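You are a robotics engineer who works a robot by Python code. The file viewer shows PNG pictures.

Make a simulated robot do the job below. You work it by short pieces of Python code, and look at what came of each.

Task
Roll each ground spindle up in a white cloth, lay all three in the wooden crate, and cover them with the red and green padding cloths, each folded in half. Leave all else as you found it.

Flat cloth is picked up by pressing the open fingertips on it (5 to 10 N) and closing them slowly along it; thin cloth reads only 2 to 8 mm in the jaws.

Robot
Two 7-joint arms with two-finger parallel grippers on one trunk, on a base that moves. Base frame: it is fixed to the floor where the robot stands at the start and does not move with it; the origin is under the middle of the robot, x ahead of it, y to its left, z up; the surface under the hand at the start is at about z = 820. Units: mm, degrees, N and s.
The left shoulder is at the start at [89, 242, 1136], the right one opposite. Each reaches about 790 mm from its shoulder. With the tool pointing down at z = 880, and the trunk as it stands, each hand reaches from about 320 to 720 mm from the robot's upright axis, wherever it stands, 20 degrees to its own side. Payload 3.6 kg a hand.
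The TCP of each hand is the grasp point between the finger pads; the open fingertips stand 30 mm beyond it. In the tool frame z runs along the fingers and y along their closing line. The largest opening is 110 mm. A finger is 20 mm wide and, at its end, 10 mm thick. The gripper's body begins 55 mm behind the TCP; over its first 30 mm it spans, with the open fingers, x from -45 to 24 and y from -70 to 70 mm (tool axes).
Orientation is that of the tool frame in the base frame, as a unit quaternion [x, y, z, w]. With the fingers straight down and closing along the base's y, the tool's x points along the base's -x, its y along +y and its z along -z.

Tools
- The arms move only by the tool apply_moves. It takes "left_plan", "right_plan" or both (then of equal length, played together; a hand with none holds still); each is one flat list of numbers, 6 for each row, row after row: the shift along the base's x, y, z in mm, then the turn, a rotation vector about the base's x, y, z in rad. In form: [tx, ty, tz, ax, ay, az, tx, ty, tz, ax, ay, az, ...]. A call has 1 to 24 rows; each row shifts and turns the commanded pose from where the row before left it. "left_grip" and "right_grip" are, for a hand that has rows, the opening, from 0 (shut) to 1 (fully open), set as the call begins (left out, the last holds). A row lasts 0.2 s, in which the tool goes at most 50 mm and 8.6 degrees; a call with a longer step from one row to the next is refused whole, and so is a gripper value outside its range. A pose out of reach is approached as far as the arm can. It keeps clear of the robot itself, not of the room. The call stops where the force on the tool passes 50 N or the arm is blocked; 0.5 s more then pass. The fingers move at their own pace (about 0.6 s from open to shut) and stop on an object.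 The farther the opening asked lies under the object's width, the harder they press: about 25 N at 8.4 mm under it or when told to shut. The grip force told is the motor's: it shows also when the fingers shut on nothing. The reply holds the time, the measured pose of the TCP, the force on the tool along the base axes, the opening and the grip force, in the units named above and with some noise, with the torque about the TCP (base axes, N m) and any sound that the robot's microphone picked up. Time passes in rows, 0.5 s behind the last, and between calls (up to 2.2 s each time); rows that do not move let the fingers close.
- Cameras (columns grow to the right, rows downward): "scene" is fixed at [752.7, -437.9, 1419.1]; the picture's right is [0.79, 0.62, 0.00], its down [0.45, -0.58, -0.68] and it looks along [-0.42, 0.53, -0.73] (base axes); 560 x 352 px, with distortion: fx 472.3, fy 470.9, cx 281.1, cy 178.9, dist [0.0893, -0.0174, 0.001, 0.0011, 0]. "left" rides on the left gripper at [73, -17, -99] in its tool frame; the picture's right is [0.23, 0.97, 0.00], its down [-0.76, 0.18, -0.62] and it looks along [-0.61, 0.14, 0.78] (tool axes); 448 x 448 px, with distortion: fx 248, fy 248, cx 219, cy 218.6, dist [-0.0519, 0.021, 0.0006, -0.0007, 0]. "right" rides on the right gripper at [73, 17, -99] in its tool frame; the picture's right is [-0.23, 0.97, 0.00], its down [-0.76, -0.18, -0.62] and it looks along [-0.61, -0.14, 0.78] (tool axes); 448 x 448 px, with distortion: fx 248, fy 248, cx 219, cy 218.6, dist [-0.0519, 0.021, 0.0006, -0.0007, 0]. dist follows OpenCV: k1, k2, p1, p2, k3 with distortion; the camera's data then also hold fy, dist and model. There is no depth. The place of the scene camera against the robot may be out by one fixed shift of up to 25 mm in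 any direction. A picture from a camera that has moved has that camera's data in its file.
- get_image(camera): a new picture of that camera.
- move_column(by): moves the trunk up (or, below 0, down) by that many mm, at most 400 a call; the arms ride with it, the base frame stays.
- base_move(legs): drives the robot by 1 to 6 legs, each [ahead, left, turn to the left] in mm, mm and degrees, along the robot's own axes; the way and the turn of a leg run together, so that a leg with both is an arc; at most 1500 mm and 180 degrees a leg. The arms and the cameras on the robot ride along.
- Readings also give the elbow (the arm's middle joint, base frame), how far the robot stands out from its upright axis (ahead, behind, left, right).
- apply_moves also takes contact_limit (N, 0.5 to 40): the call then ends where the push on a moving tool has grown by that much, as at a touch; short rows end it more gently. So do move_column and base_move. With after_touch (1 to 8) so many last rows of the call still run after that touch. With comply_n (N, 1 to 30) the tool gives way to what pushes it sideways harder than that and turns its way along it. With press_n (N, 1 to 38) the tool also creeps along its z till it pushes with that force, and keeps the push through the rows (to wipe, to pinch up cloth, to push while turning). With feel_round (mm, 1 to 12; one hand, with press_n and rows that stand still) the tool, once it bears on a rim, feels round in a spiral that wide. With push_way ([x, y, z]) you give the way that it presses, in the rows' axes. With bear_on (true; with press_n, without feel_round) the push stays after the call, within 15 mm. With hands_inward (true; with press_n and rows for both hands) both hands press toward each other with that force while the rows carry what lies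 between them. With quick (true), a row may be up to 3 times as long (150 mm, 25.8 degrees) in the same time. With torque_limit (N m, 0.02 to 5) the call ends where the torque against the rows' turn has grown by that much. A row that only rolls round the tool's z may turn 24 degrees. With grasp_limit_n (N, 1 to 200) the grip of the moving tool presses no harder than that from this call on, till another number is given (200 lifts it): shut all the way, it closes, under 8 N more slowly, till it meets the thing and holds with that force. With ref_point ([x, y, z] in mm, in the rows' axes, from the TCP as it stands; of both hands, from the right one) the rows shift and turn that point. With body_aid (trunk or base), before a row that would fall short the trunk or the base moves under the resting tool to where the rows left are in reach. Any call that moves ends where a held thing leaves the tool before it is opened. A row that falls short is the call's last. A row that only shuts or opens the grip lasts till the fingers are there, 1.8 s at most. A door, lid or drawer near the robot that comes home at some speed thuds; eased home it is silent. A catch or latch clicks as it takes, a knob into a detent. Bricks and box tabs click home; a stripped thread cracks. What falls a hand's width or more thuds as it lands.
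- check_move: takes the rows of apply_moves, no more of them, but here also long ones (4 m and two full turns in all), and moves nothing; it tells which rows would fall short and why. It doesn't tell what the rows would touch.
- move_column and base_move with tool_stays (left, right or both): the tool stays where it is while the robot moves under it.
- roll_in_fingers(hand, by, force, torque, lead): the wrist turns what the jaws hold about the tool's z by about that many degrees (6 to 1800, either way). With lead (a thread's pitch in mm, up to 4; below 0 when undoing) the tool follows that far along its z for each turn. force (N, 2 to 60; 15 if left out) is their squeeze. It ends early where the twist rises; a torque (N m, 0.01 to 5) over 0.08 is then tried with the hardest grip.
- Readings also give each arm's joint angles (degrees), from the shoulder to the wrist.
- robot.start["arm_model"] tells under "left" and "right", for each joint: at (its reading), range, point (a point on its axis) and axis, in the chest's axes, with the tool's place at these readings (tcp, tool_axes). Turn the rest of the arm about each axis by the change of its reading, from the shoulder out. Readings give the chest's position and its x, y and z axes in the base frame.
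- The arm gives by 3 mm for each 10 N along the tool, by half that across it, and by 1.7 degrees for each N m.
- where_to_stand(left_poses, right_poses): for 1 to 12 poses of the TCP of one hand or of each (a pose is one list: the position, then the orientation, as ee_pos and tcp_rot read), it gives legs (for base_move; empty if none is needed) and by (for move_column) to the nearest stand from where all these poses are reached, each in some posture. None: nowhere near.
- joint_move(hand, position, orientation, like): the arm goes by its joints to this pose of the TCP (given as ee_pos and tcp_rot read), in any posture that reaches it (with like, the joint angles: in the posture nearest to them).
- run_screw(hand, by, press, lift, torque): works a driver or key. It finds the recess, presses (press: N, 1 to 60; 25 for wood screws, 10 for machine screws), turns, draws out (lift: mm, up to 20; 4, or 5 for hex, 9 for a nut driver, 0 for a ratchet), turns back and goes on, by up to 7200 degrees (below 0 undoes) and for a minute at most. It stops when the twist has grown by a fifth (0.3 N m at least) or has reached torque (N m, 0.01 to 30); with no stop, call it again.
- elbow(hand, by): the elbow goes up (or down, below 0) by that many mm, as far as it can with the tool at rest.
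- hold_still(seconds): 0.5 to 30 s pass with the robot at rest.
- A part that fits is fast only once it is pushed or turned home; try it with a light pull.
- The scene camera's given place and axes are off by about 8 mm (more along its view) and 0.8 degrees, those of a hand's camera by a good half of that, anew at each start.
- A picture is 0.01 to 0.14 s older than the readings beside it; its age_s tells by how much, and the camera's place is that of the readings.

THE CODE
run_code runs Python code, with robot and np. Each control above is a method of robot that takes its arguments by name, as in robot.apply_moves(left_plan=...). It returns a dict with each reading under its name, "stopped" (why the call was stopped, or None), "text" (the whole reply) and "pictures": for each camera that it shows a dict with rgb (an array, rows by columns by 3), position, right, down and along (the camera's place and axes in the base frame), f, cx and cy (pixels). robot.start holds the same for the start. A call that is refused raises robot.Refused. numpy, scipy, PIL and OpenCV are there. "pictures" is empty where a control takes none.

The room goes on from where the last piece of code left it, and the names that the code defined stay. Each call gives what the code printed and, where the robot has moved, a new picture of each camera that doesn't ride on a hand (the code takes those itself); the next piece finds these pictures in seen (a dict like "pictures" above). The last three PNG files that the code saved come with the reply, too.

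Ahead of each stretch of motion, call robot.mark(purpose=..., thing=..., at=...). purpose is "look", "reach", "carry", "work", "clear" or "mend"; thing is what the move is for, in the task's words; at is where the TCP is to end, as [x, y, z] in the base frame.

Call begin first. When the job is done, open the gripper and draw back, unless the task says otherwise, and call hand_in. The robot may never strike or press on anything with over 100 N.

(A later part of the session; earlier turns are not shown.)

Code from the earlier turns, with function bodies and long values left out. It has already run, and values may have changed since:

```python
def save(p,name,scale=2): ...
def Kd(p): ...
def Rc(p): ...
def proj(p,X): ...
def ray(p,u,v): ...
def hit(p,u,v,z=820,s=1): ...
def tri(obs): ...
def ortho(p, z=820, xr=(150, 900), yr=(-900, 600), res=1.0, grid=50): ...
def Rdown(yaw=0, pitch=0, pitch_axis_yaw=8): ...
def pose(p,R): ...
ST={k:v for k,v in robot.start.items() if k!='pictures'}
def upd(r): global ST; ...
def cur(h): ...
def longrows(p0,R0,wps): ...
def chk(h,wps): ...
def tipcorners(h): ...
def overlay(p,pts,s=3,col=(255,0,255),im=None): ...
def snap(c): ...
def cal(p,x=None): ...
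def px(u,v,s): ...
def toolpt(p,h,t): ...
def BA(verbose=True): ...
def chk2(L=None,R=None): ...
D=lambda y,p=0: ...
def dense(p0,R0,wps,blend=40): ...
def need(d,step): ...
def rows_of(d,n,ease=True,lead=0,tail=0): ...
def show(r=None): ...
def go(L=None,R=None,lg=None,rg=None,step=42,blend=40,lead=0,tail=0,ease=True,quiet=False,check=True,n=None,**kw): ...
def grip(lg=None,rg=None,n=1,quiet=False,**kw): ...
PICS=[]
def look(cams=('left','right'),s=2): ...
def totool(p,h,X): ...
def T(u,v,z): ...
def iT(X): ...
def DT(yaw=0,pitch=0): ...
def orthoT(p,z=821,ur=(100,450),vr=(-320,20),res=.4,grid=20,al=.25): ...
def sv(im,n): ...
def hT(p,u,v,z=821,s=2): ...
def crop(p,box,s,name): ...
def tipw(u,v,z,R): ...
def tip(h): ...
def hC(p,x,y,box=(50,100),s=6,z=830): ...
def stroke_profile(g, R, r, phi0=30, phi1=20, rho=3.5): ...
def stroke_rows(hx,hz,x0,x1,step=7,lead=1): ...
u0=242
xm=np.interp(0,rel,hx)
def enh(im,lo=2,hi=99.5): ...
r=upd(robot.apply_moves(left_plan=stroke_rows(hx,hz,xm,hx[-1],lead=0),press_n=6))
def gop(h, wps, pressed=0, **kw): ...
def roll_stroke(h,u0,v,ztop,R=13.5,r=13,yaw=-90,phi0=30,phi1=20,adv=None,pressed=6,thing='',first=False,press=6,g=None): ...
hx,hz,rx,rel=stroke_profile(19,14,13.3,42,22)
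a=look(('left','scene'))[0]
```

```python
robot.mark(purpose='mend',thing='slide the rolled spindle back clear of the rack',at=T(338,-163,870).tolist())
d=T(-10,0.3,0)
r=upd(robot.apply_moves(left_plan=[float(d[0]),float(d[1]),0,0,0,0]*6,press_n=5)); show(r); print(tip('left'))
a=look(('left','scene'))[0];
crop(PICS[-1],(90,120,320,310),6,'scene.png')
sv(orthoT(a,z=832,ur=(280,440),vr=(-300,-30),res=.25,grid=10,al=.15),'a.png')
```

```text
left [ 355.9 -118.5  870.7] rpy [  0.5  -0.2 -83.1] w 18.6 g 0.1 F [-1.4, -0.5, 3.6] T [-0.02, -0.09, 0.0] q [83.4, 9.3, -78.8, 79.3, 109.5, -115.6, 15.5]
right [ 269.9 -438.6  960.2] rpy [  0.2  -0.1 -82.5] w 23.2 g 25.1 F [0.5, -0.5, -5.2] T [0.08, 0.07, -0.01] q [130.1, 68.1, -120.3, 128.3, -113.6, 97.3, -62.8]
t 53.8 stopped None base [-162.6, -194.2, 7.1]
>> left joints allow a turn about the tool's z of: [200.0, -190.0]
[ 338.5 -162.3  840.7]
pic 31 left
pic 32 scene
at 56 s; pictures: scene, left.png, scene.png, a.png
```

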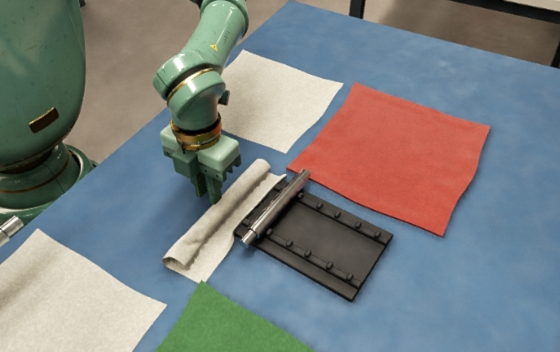

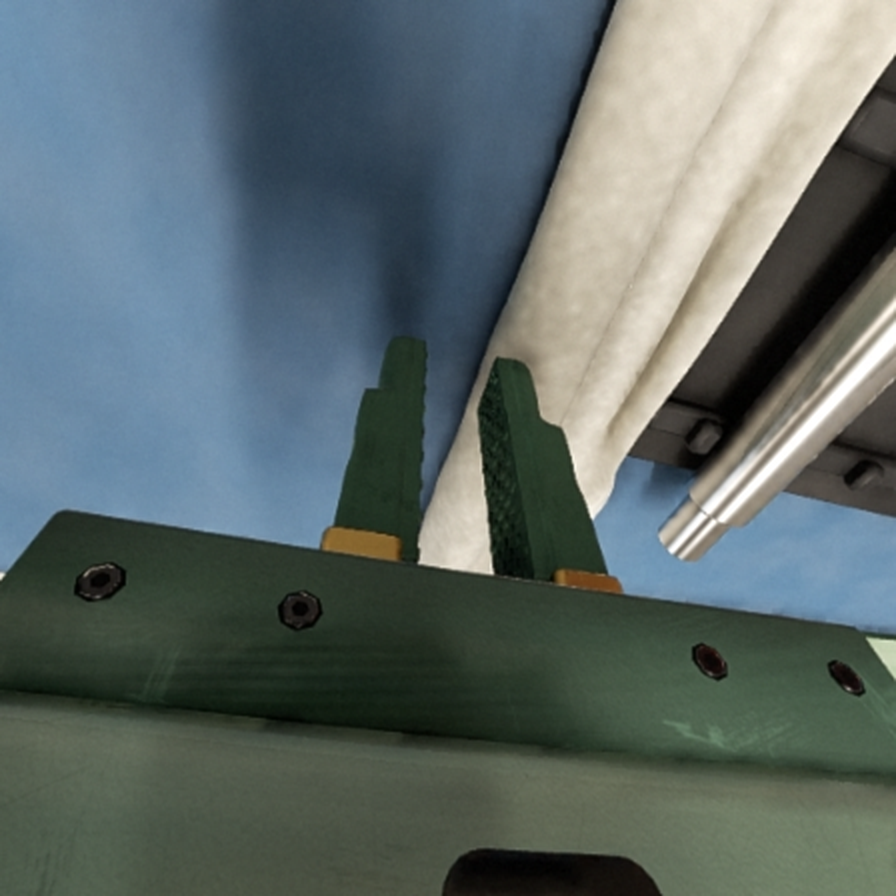

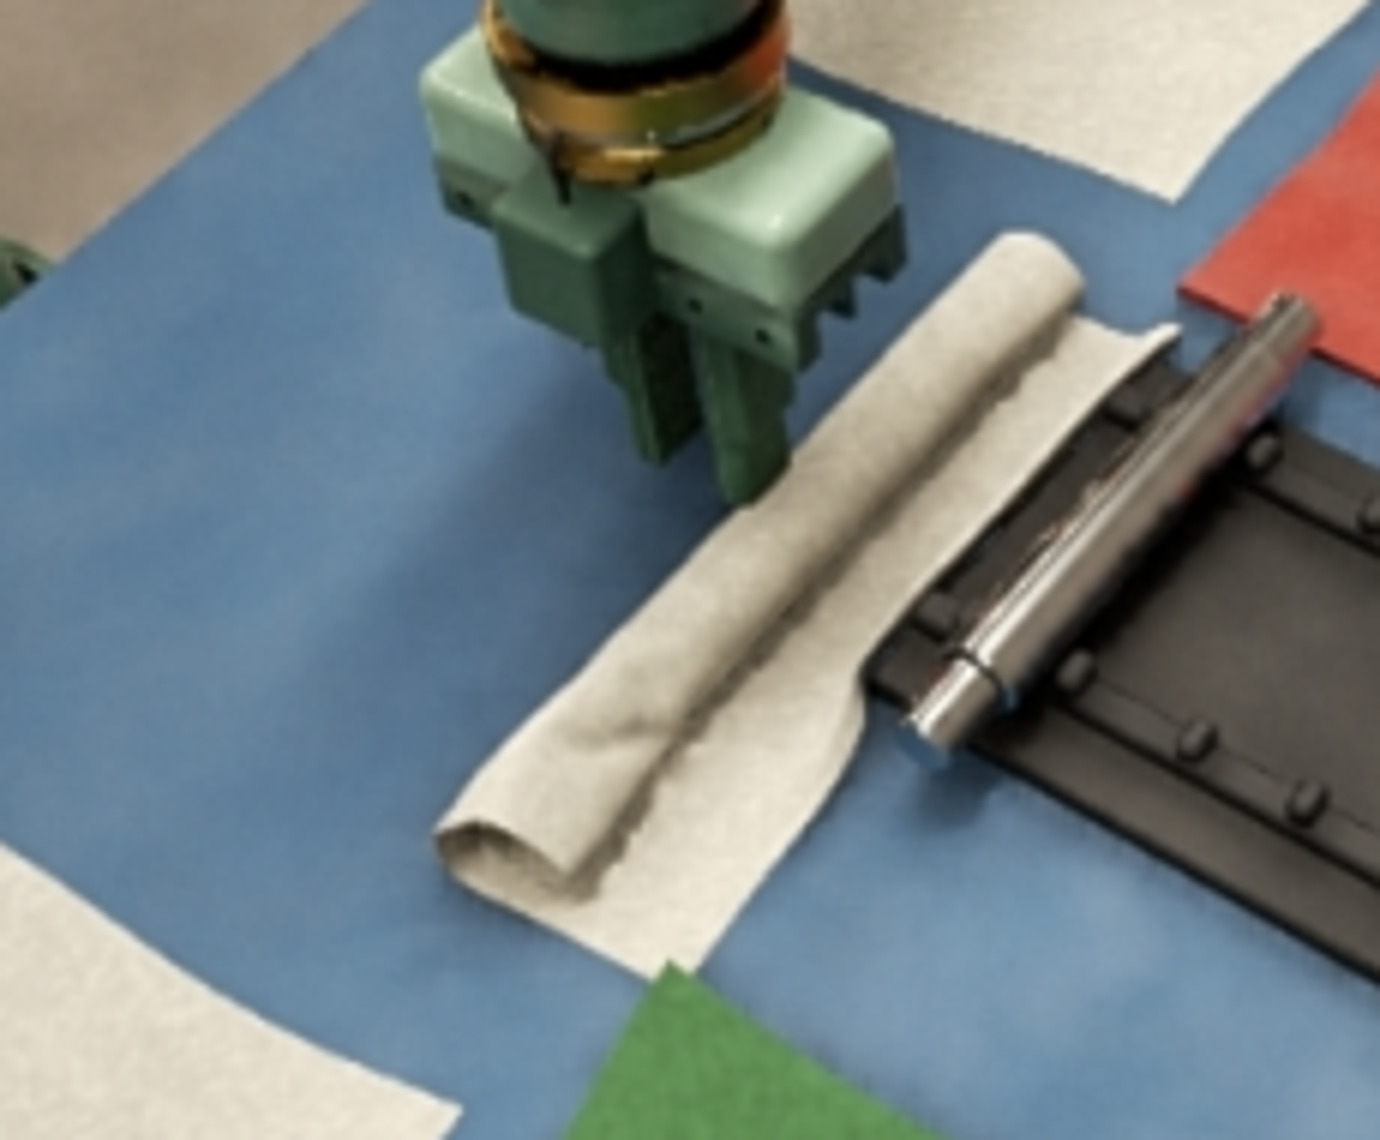

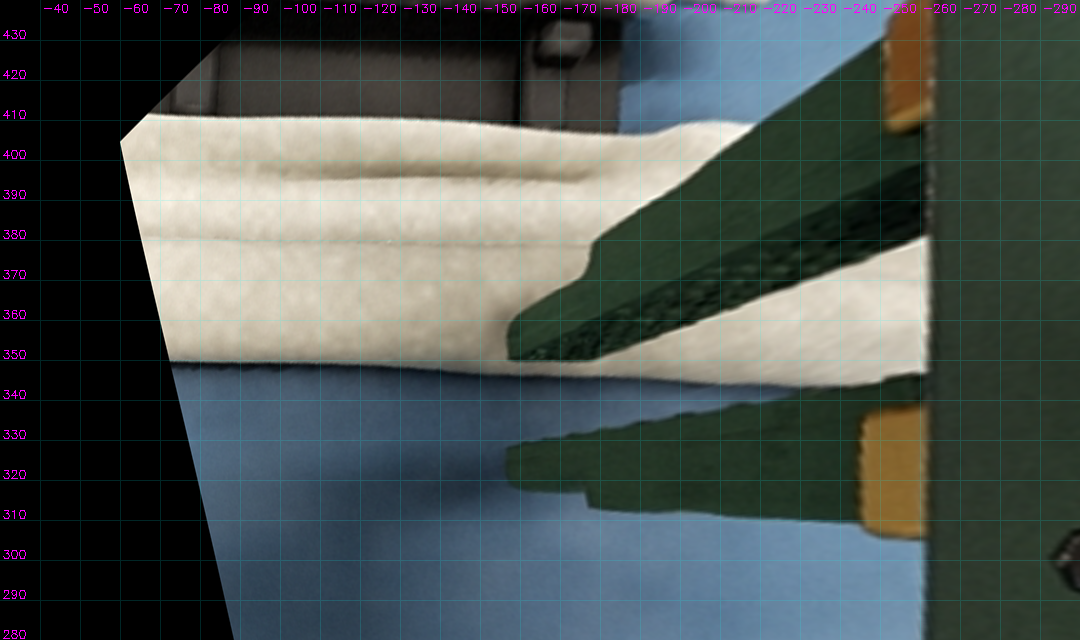

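```python
robot.mark(purpose='mend',thing='draw the rolled spindle back clear of the rack',at=T(305,-163,855).tolist())
gop('left',[tipw(338,-163,856,DT(-90)),tipw(362,-163,857,DT(-90)),tipw(362,-163,824.5,DT(-91))],pressed=3.6,lg=46/110,step=14,blend=8)
grip(lg=0)
go(L=[tipw(358,-163,828,DT(-91)),tipw(310,-163,828,DT(-90)),tipw(305,-163,824.5,DT(-90))],step=16,blend=3)
print(tip('left'))
a=look(('left','scene'))[0];
crop(PICS[-1],(90,120,320,310),6,'scene.png')
```

```text
left [ 379.9 -116.   854.5] rpy [ -0.2   0.1 -83.5] w 45.6 g 0.0 F [-0.2, 0.1, -0.2] T [-0.01, -0.04, 0.01] q [82.3, 6.0, -77.7, 69.8, 106.6, -113.8, 7.9]
right [ 270.1 -438.5  960.1] rpy [  0.2  -0.1 -82.5] w 23.2 g 25.2 F [0.6, -0.1, -5.6] T [0.02, 0.08, -0.01] q [130.1, 68.1, -120.3, 128.3, -113.6, 97.3, -62.8]
t 58.2 stopped None base [-162.6, -194.2, 7.1]
>> left joints allow a turn about the tool's z of: [180.0, -170.0]
left [ 380.  -115.8  855. ] rpy [ -0.   -0.2 -83.5] w 26.2 g 25.3 F [1.2, -0.1, 1.8] T [0.02, -0.12, 0.0] q [82.2, 6.3, -77.6, 70.4, 106.2, -113.4, 7.9]
right [ 270.2 -438.4  960. ] rpy [  0.2  -0.1 -82.5] w 23.2 g 24.3 F [0.4, -0.2, -5.3] T [0.03, 0.05, 0.0] q [130.1, 68.1, -120.3, 128.3, -113.6, 97.3, -62.8]
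t 59.1 stopped None base [-162.6, -194.2, 7.1]
>> left joints allow a turn about the tool's z of: [180.0, -170.0]
left [ 323.7 -124.1  855.5] rpy [ -0.1   0.2 -83. ] w 26.0 g 24.3 F [1.3, 0.3, 3.3] T [0.03, -0.14, 0.01] q [82.0, 11.2, -81.6, 86.8, 108.9, -114.5, 21.1]
right [ 270.  -438.4  960.1] rpy [  0.2  -0.1 -82.5] w 23.2 g 25.1 F [0.7, -0.3, -5.5] T [0.04, 0.09, 0.0] q [130.1, 68.1, -120.3, 128.3, -113.6, 97.3, -62.7]
t 60.5 stopped None base [-162.6, -194.2, 7.1]
>> left joints allow a turn about the tool's z of: [210.0, -190.0]
[ 305.6 -163.6  825.5]
pic 33 left
pic 34 scene
at 60 s; pictures: scene, left.png, scene.png
```

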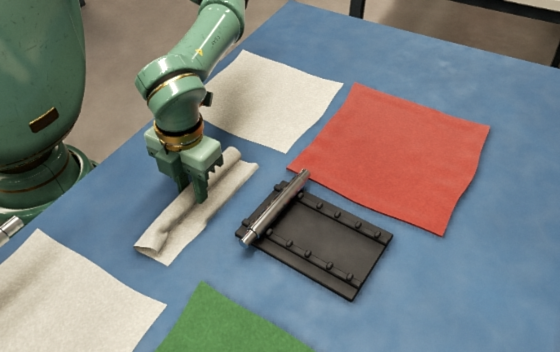

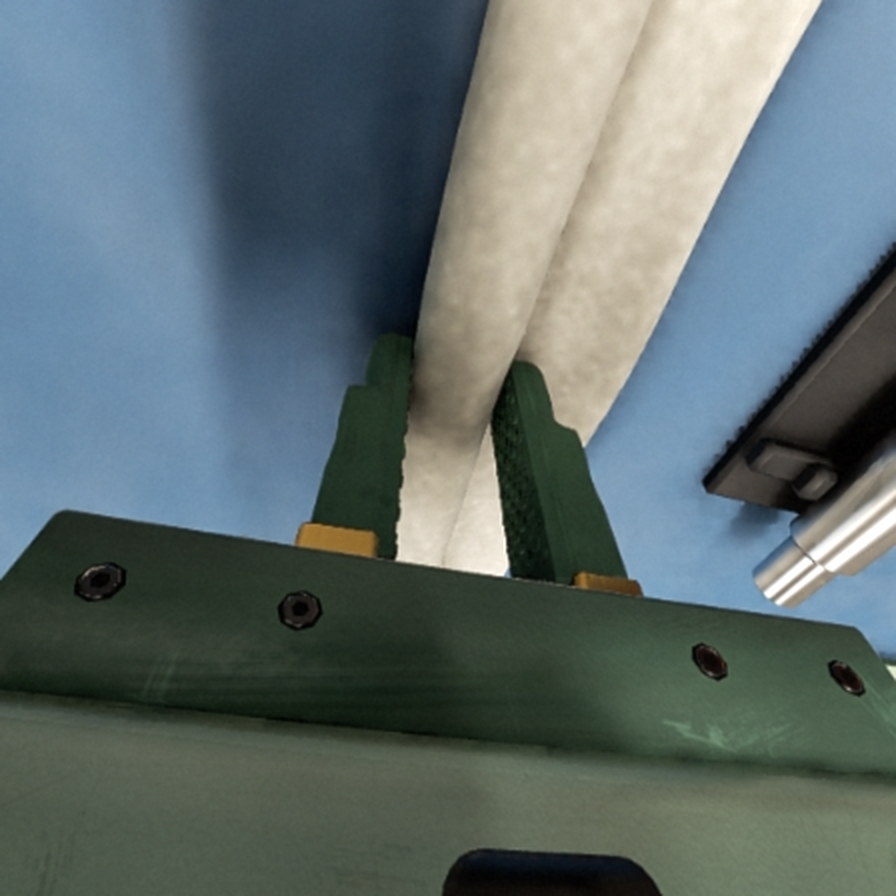

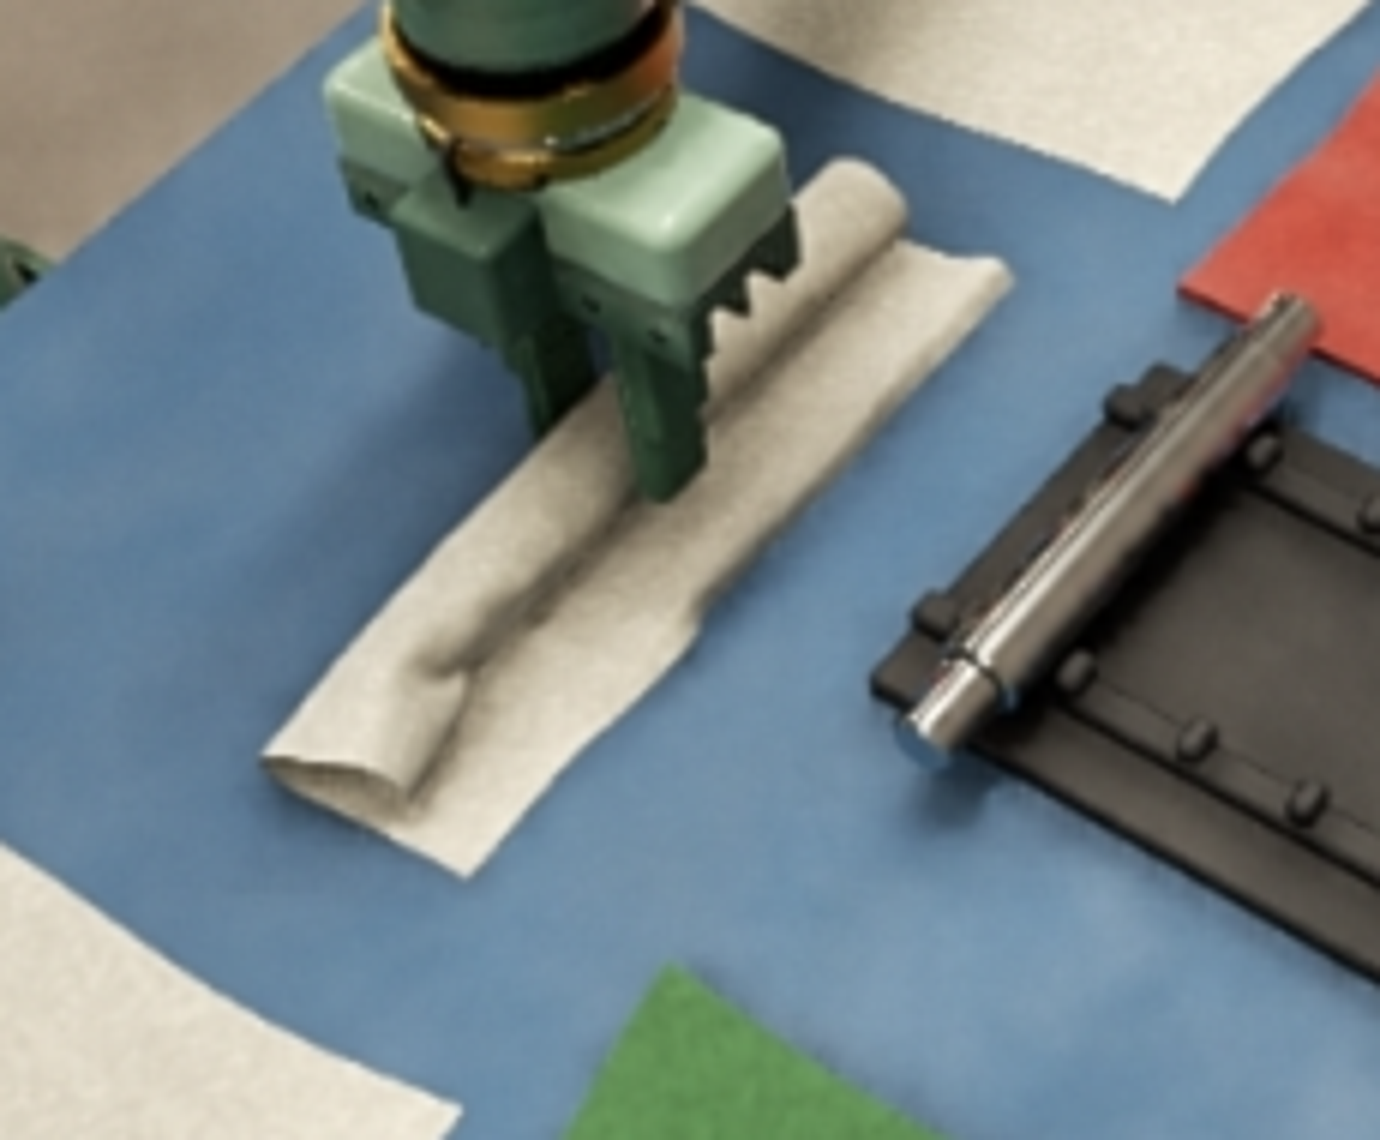

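```python
robot.mark(purpose='clear',thing='rolled spindle',at=T(303,-163,882).tolist())
gop('left',[tipw(304,-163,853,DT(-90))],pressed=3,lg=38/110,lead=1,step=15,quiet=True)
roll_stroke('left',305.5,-163,843.6,R=13.7,r=13.2,phi0=30,phi1=24,g=14,thing='roll the spindle up in the middle white cloth',pressed=0,first=True)
a=look(('left','scene'))[0];
crop(PICS[-1],(90,120,320,310),6,'scene.png')
sv(orthoT(a,z=832,ur=(280,440),vr=(-300,-30),res=.25,grid=10,al=.15),'a.png')
```

```text
start [ 283.6 -163.   841.8] [-0.7, 0.1, 0.5] 14.0
end [ 368.6 -163.3  842.9] [-0.2, -0.1, 7.3] None roll expected at 347.8025484140482
pic 35 left
pic 36 scene
at 66 s; pictures: scene, left.png, scene.png, a.png
```

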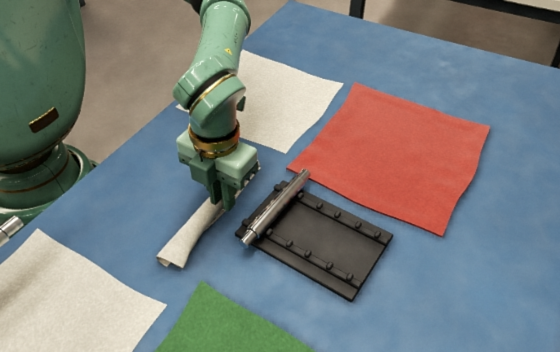

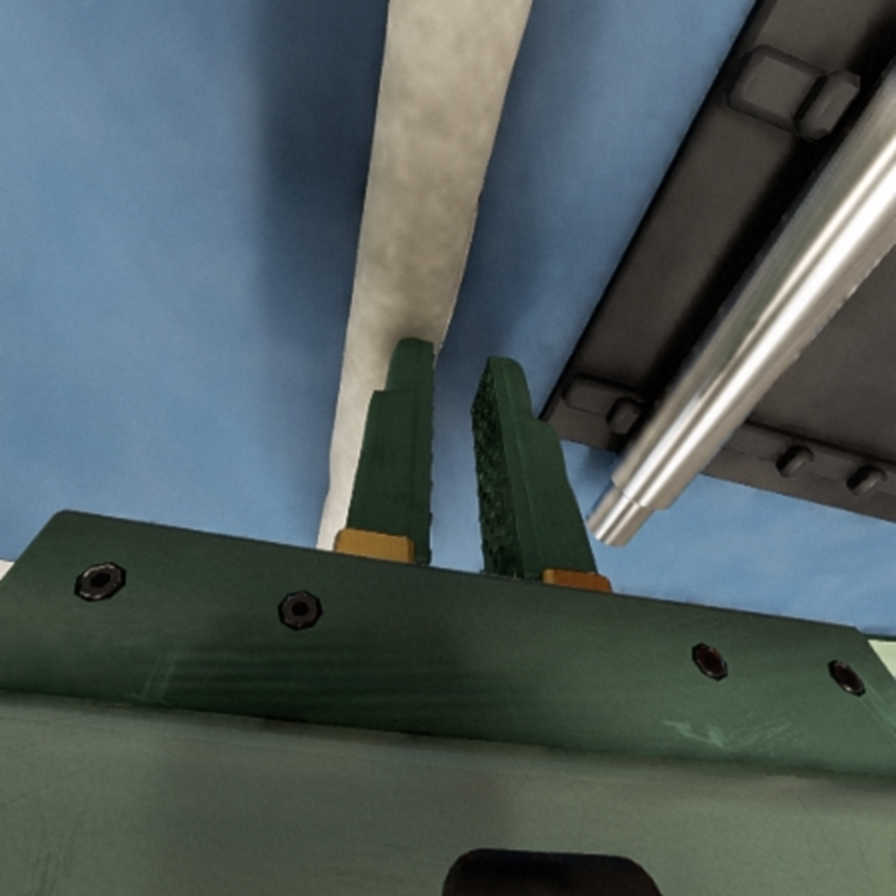

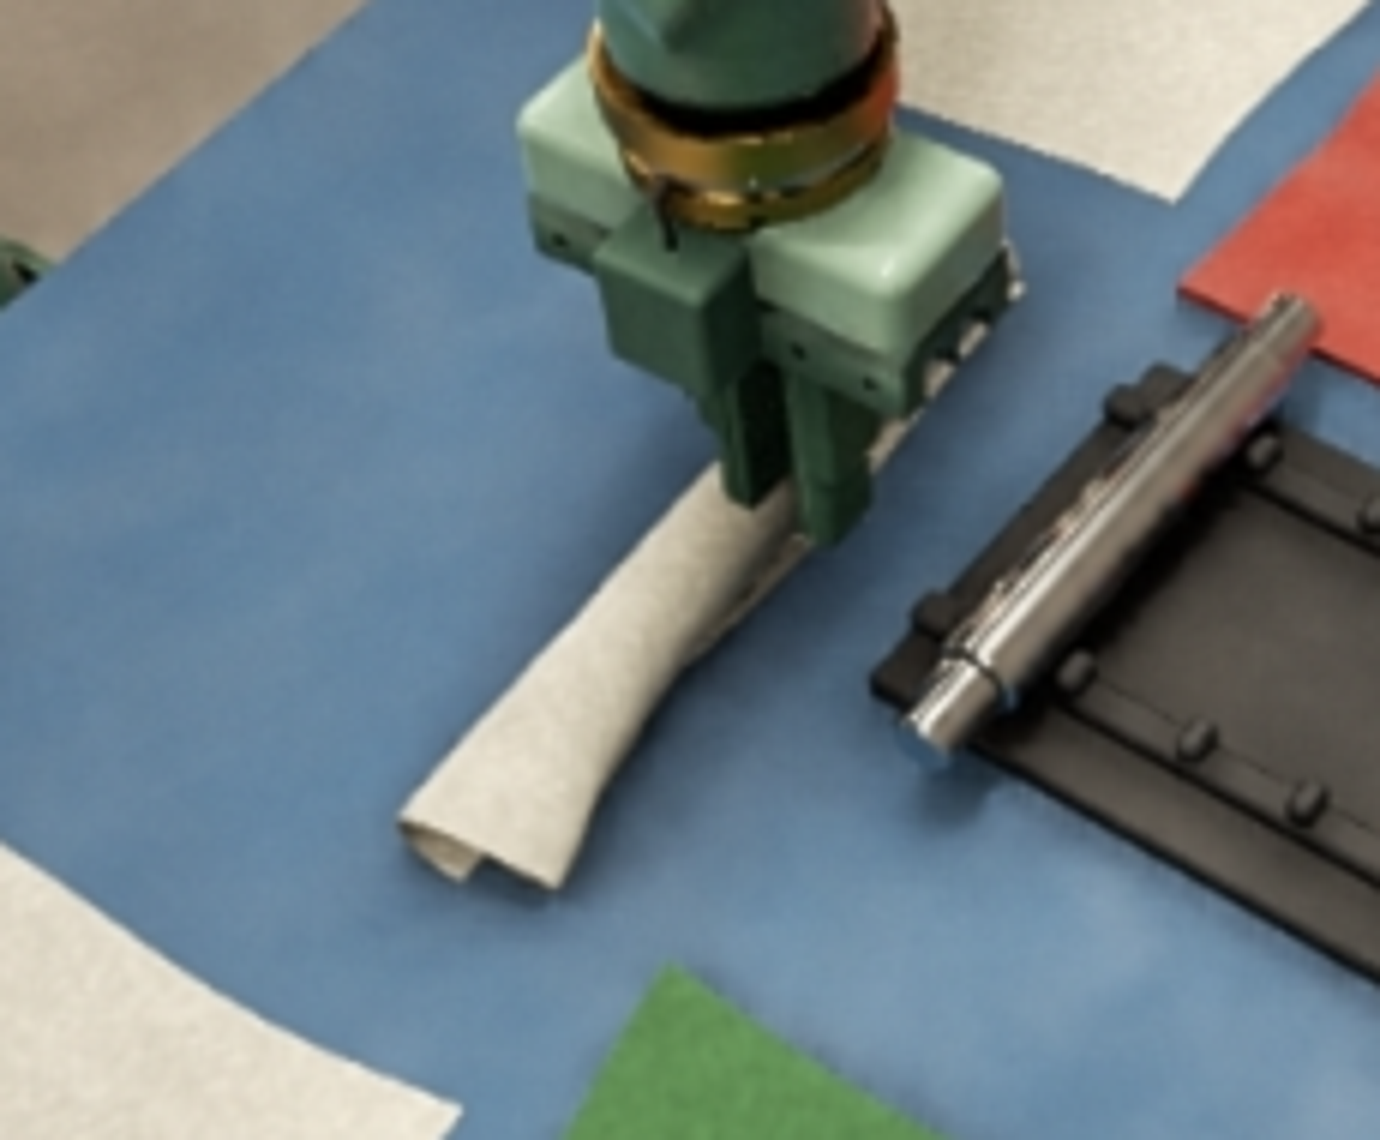

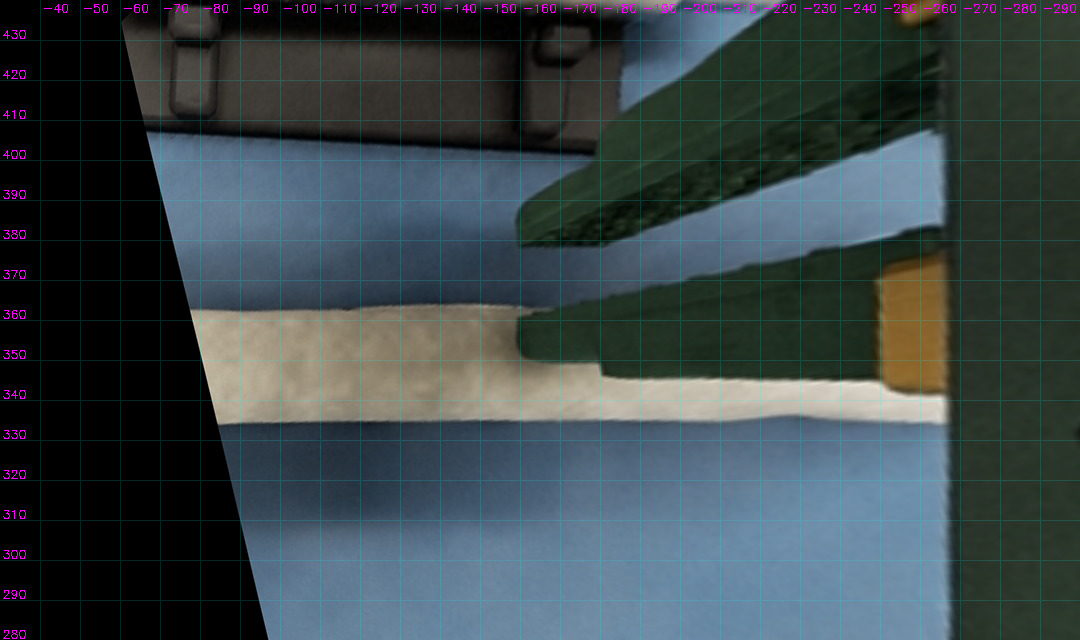

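```python
a=PICS[35]
print(hT(a,606,535,847),hT(a,640,487,847),hC(PICS[36],917,742,(90,120),6,847),hC(PICS[36],1298,312,(90,120),6,847))
robot.mark(purpose='reach',thing='last ground spindle on the rack; right hand brings its spindle to the right white cloth',at=T(448,-124,870).tolist())
go(L=[(T(368,-163,900),DT(-90)),(T(447,-124,918),DT(-94))],R=[(T(222,-463,905),DT(-90)),(T(222,-463,870),DT(-90))],lg=46/110,step=22,blend=20)
a,b=look(('left','right'))
sv(np.hstack([orthoT(a,z=846,ur=(380,520),vr=(-230,-20),res=.3,grid=10,al=.15),orthoT(b,z=819,ur=(110,250),vr=(-600,-390),res=.3,grid=10,al=.15)]),'a.png')
```

```text
[ 438.7 -212.5  847. ] [ 438.9 -187.   847. ] [ 440.9 -213.2  847. ] [451.3 -34.7 847. ]
left [457.9 -66.6 914.3] rpy [  0.5  -0.2 -86.7] w 45.6 g 0.0 F [-0.4, 0.0, -0.1] T [0.0, -0.05, 0.0] q [90.9, 0.6, -72.2, 44.6, 108.8, -115.9, -13.8]
right [ 278.8 -431.3  869.5] rpy [  0.2  -0.1 -83. ] w 23.2 g 25.0 F [-0.2, -0.2, -5.6] T [0.03, -0.03, -0.01] q [115.2, 64.0, -122.4, 124.5, -120.5, 83.4, -53.8]
t 67.8 stopped None base [-162.6, -194.2, 7.1]
>> left joints allow a turn about the tool's z of: [160.0, -190.0]
>> right joints allow a turn about the tool's z of: [230.0, -120.0]
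pic 37 left
pic 38 right
at 68 s; pictures: scene, left.png, right.png, a.png
```

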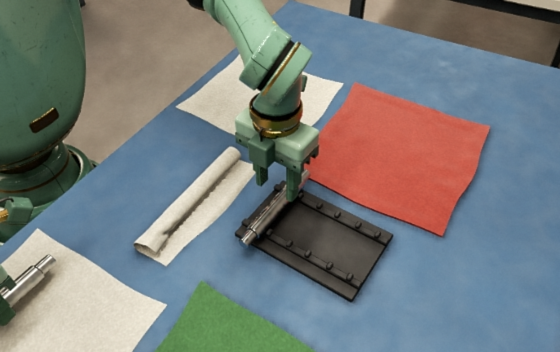

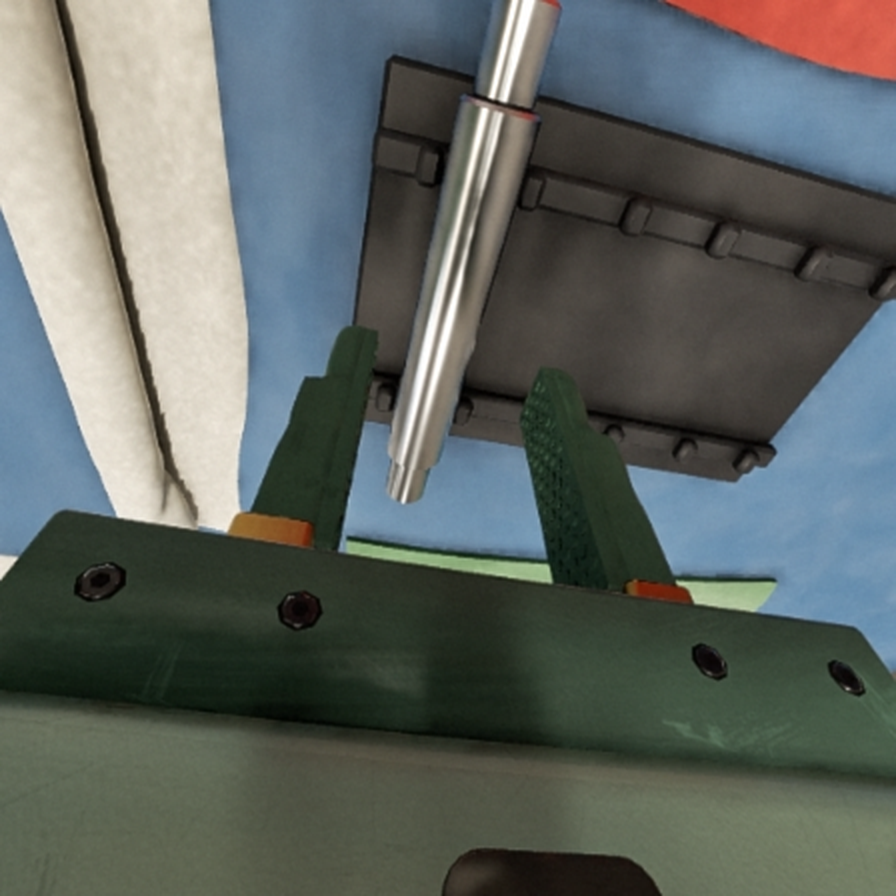

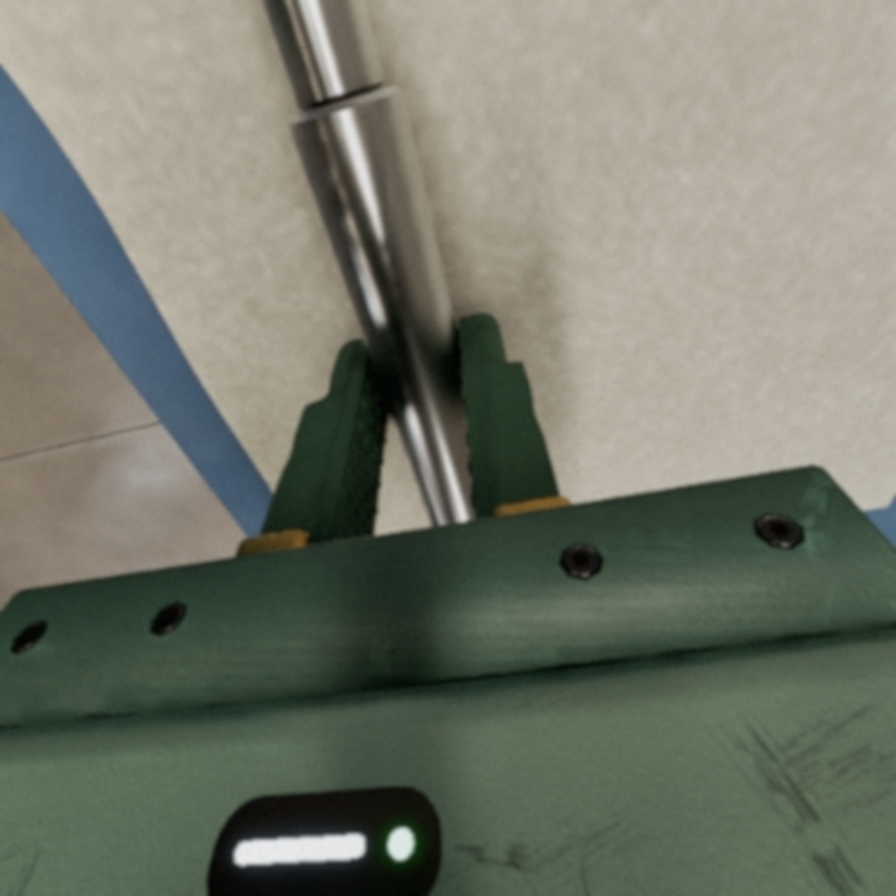

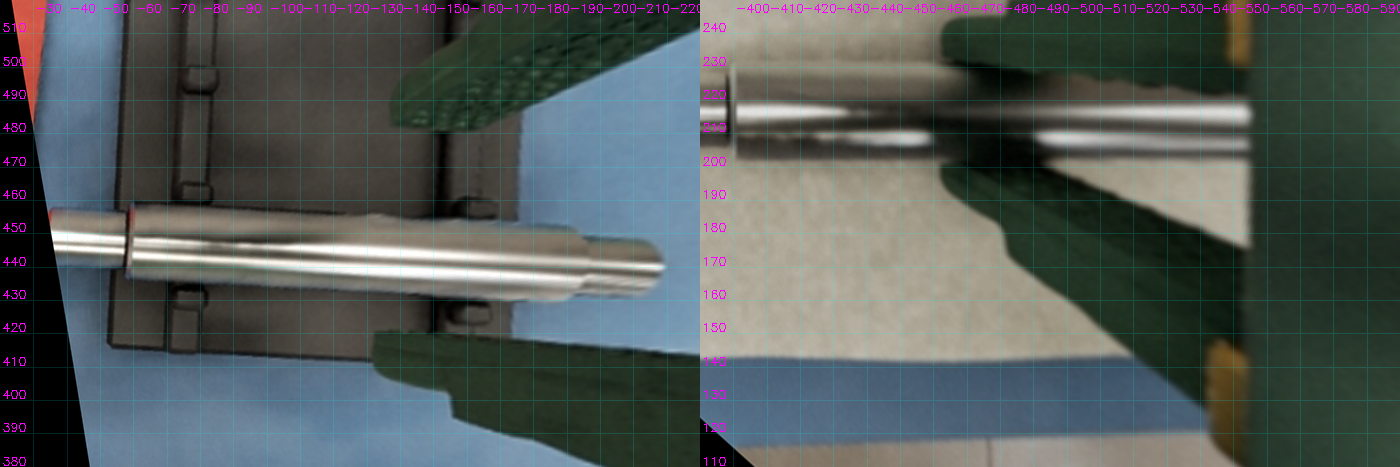

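```python
s=snap('scene'); PICS.append(s); print(len(PICS)-1)
sv(np.hstack([orthoT(PICS[37],z=832,ur=(260,420),vr=(-300,-20),res=.35,grid=10,al=.15),orthoT(s,z=832,ur=(260,420),vr=(-300,-20),res=.35,grid=10,al=.15)]),'a.png')
crop(s,(90,120,320,310),6,'scene.png')
```

```text
39
at 68 s; pictures: a.png, scene.png
```

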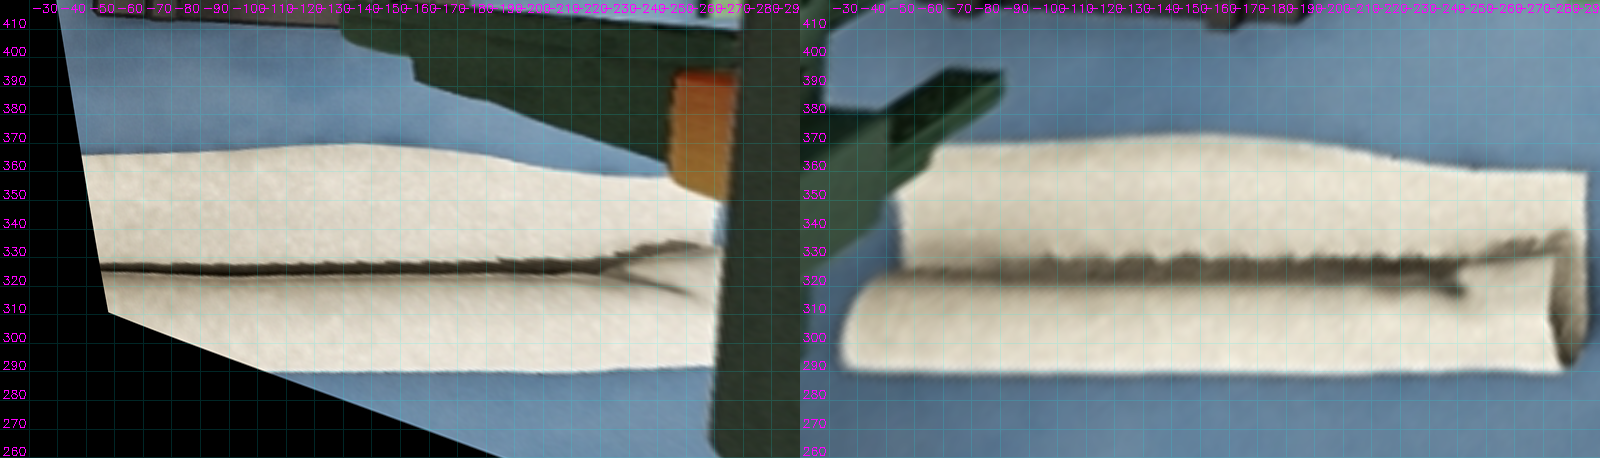

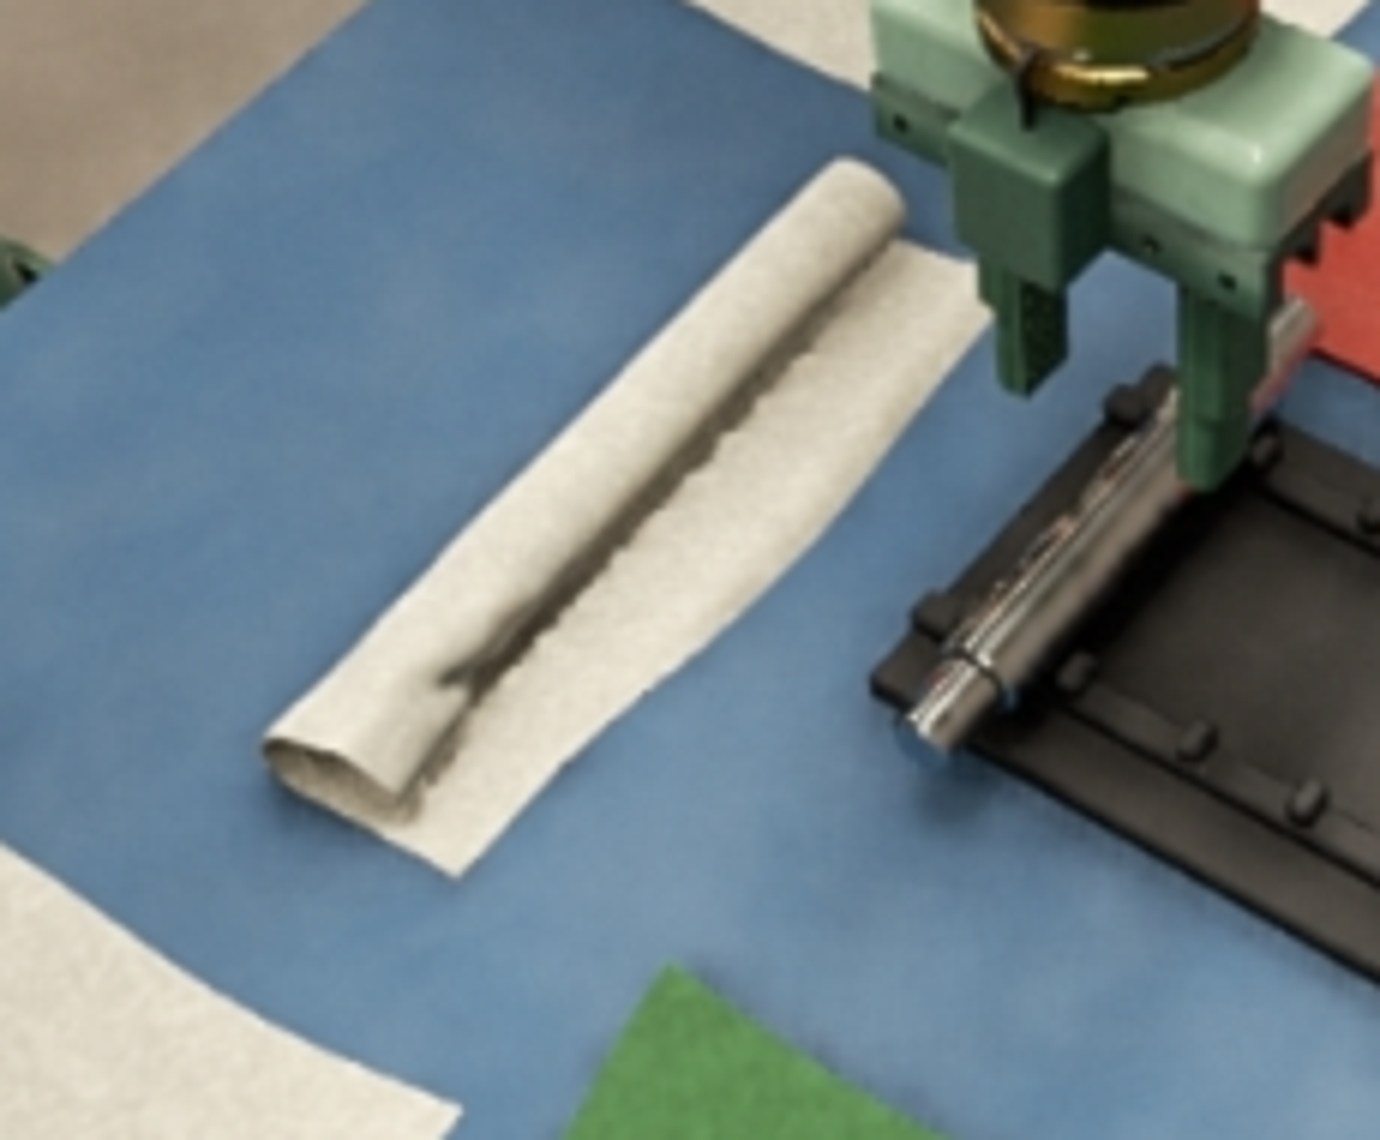

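```python
robot.mark(purpose='carry',thing='ground spindle onto the right white cloth',at=T(222,-463,855).tolist())
r=go(R=[(T(222,-463,862),DT(-90)),(T(222,-463,850),DT(-90))],step=3,ease=False,contact_limit=4,blend=1)
print(tip('right'))
s=snap('scene'); crop(s,(0,120,320,352),4,'scene.png')
```

```text
left [457.7 -66.6 914.4] rpy [  0.4  -0.1 -86.6] w 45.6 g 0.1 F [-0.6, -0.1, -0.3] T [0.02, -0.08, 0.0] q [90.9, 0.6, -72.2, 44.7, 108.7, -115.9, -13.7]
right [ 277.6 -432.   853.5] rpy [ -0.1   0.3 -82.5] w 23.2 g 24.7 F [-0.2, 0.5, -4.0] T [-0.02, -0.06, 0.01] q [112.5, 63.7, -122.7, 123.4, -121.2, 80.9, -53.6]
t 70.1 stopped stopped in row 7 (right hand): the force on the tool changed by as much as was asked; the commanded pose now lies on the row's line, as far along as the tool got base [-162.6, -194.2, 7.1]
>> right joints allow a turn about the tool's z of: [240.0, -120.0]
>> stopped in row 7 (right hand): the force on the tool changed by as much as was asked; the commanded pose now lies on the row's line, as far along as the tool got
[ 221.2 -463.2  823.5]
at 70 s; pictures: scene, scene.png
```

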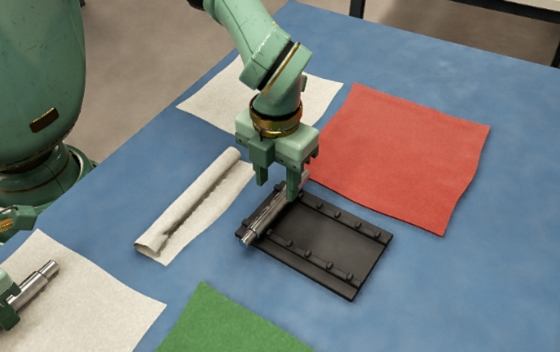

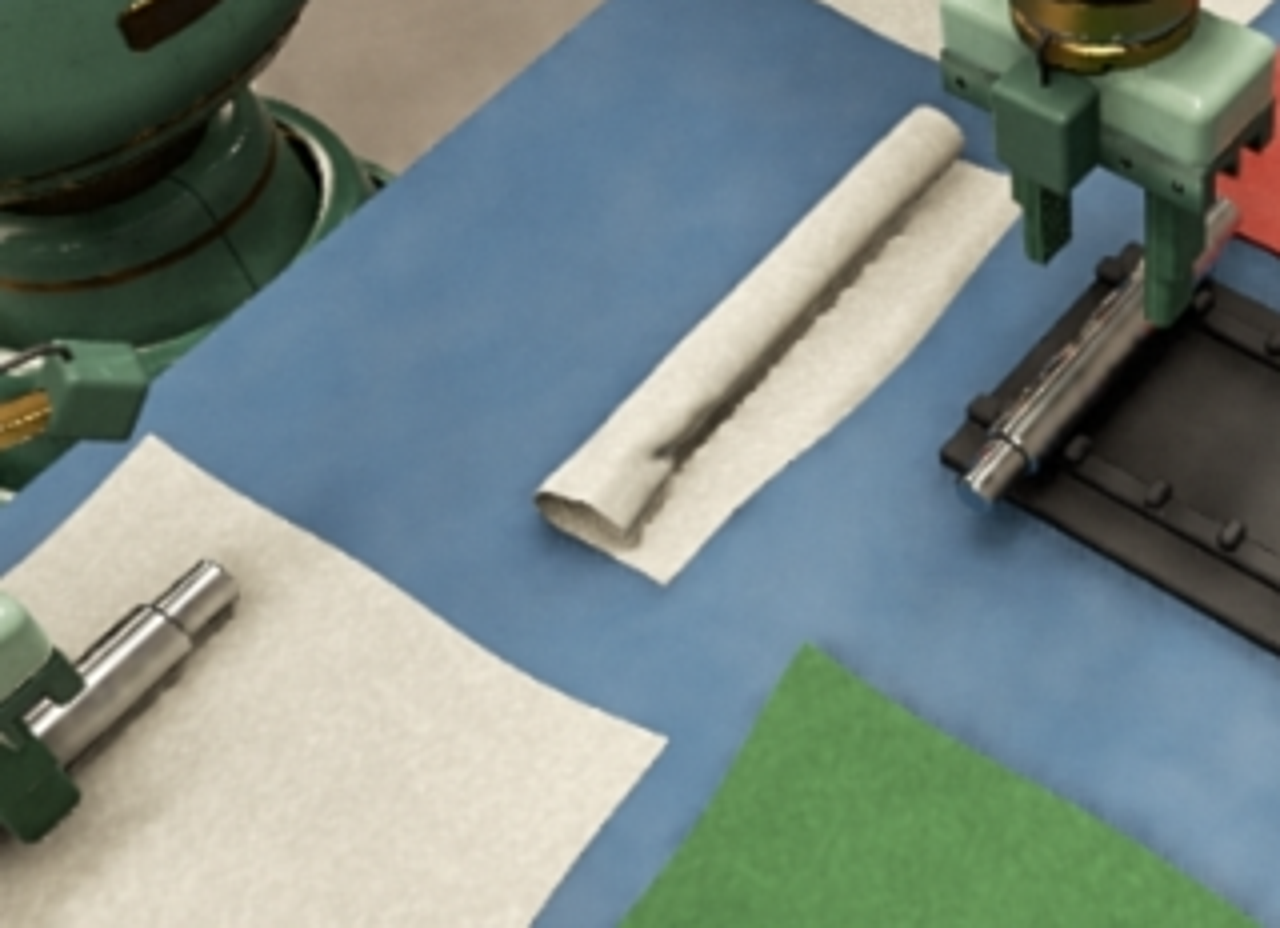

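```python
robot.mark(purpose='reach',thing='near edge of the right white cloth; last ground spindle',at=T(172,-463,848).tolist())
grip(rg=38/110,quiet=True)
go(R=[(T(221.5,-463,886),DT(-90)),(T(172,-463,886),DT(-90)),(T(172,-463,855),DT(-90))],L=[(T(444.3,-124.5,869.3),DT(-93.3))],step=20,blend=12)
robot.mark(purpose='reach',thing='last ground spindle',at=T(444.3,-124.5,869.3).tolist())
grip(lg=0)
a,b=look(('left','right'))
sv(orthoT(b,z=818,ur=(100,260),vr=(-560,-360),res=.25,grid=10),'a.png')
```

```text
left [456.7 -67.7 869.6] rpy [  0.3  -0.2 -86.2] w 45.6 g 0.1 F [-0.5, -0.2, 0.0] T [0.03, -0.06, 0.01] q [86.8, -0.5, -72.8, 42.0, 103.1, -109.8, -17.8]
right [ 228.9 -437.8  854.9] rpy [ -0.2  -0.3 -83. ] w 38.2 g 0.0 F [-0.3, -0.1, -0.1] T [0.02, -0.04, 0.0] q [112.6, 69.5, -124.0, 133.9, -127.9, 84.2, -48.6]
t 72.5 stopped None base [-162.6, -194.2, 7.1]
>> left joints allow a turn about the tool's z of: [150.0, -190.0]
>> right joints allow a turn about the tool's z of: [230.0, -130.0]
left [456.3 -67.6 869.3] rpy [  0.2  -0.1 -86.2] w 23.2 g 25.6 F [-1.8, 0.2, -0.1] T [0.0, -0.02, 0.02] q [86.8, -0.5, -72.8, 42.0, 103.2, -109.9, -17.8]
right [ 228.8 -437.8  855.1] rpy [ -0.1  -0.2 -83. ] w 38.2 g 0.0 F [-0.3, -0.1, -0.1] T [0.01, -0.03, 0.0] q [112.7, 69.6, -124.0, 133.9, -127.9, 84.2, -48.6]
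t 73.1 stopped None base [-162.6, -194.2, 7.1]
>> left joints allow a turn about the tool's z of: [150.0, -190.0]
pic 40 left
pic 41 right
at 73 s; pictures: scene, left.png, right.png, a.png
```

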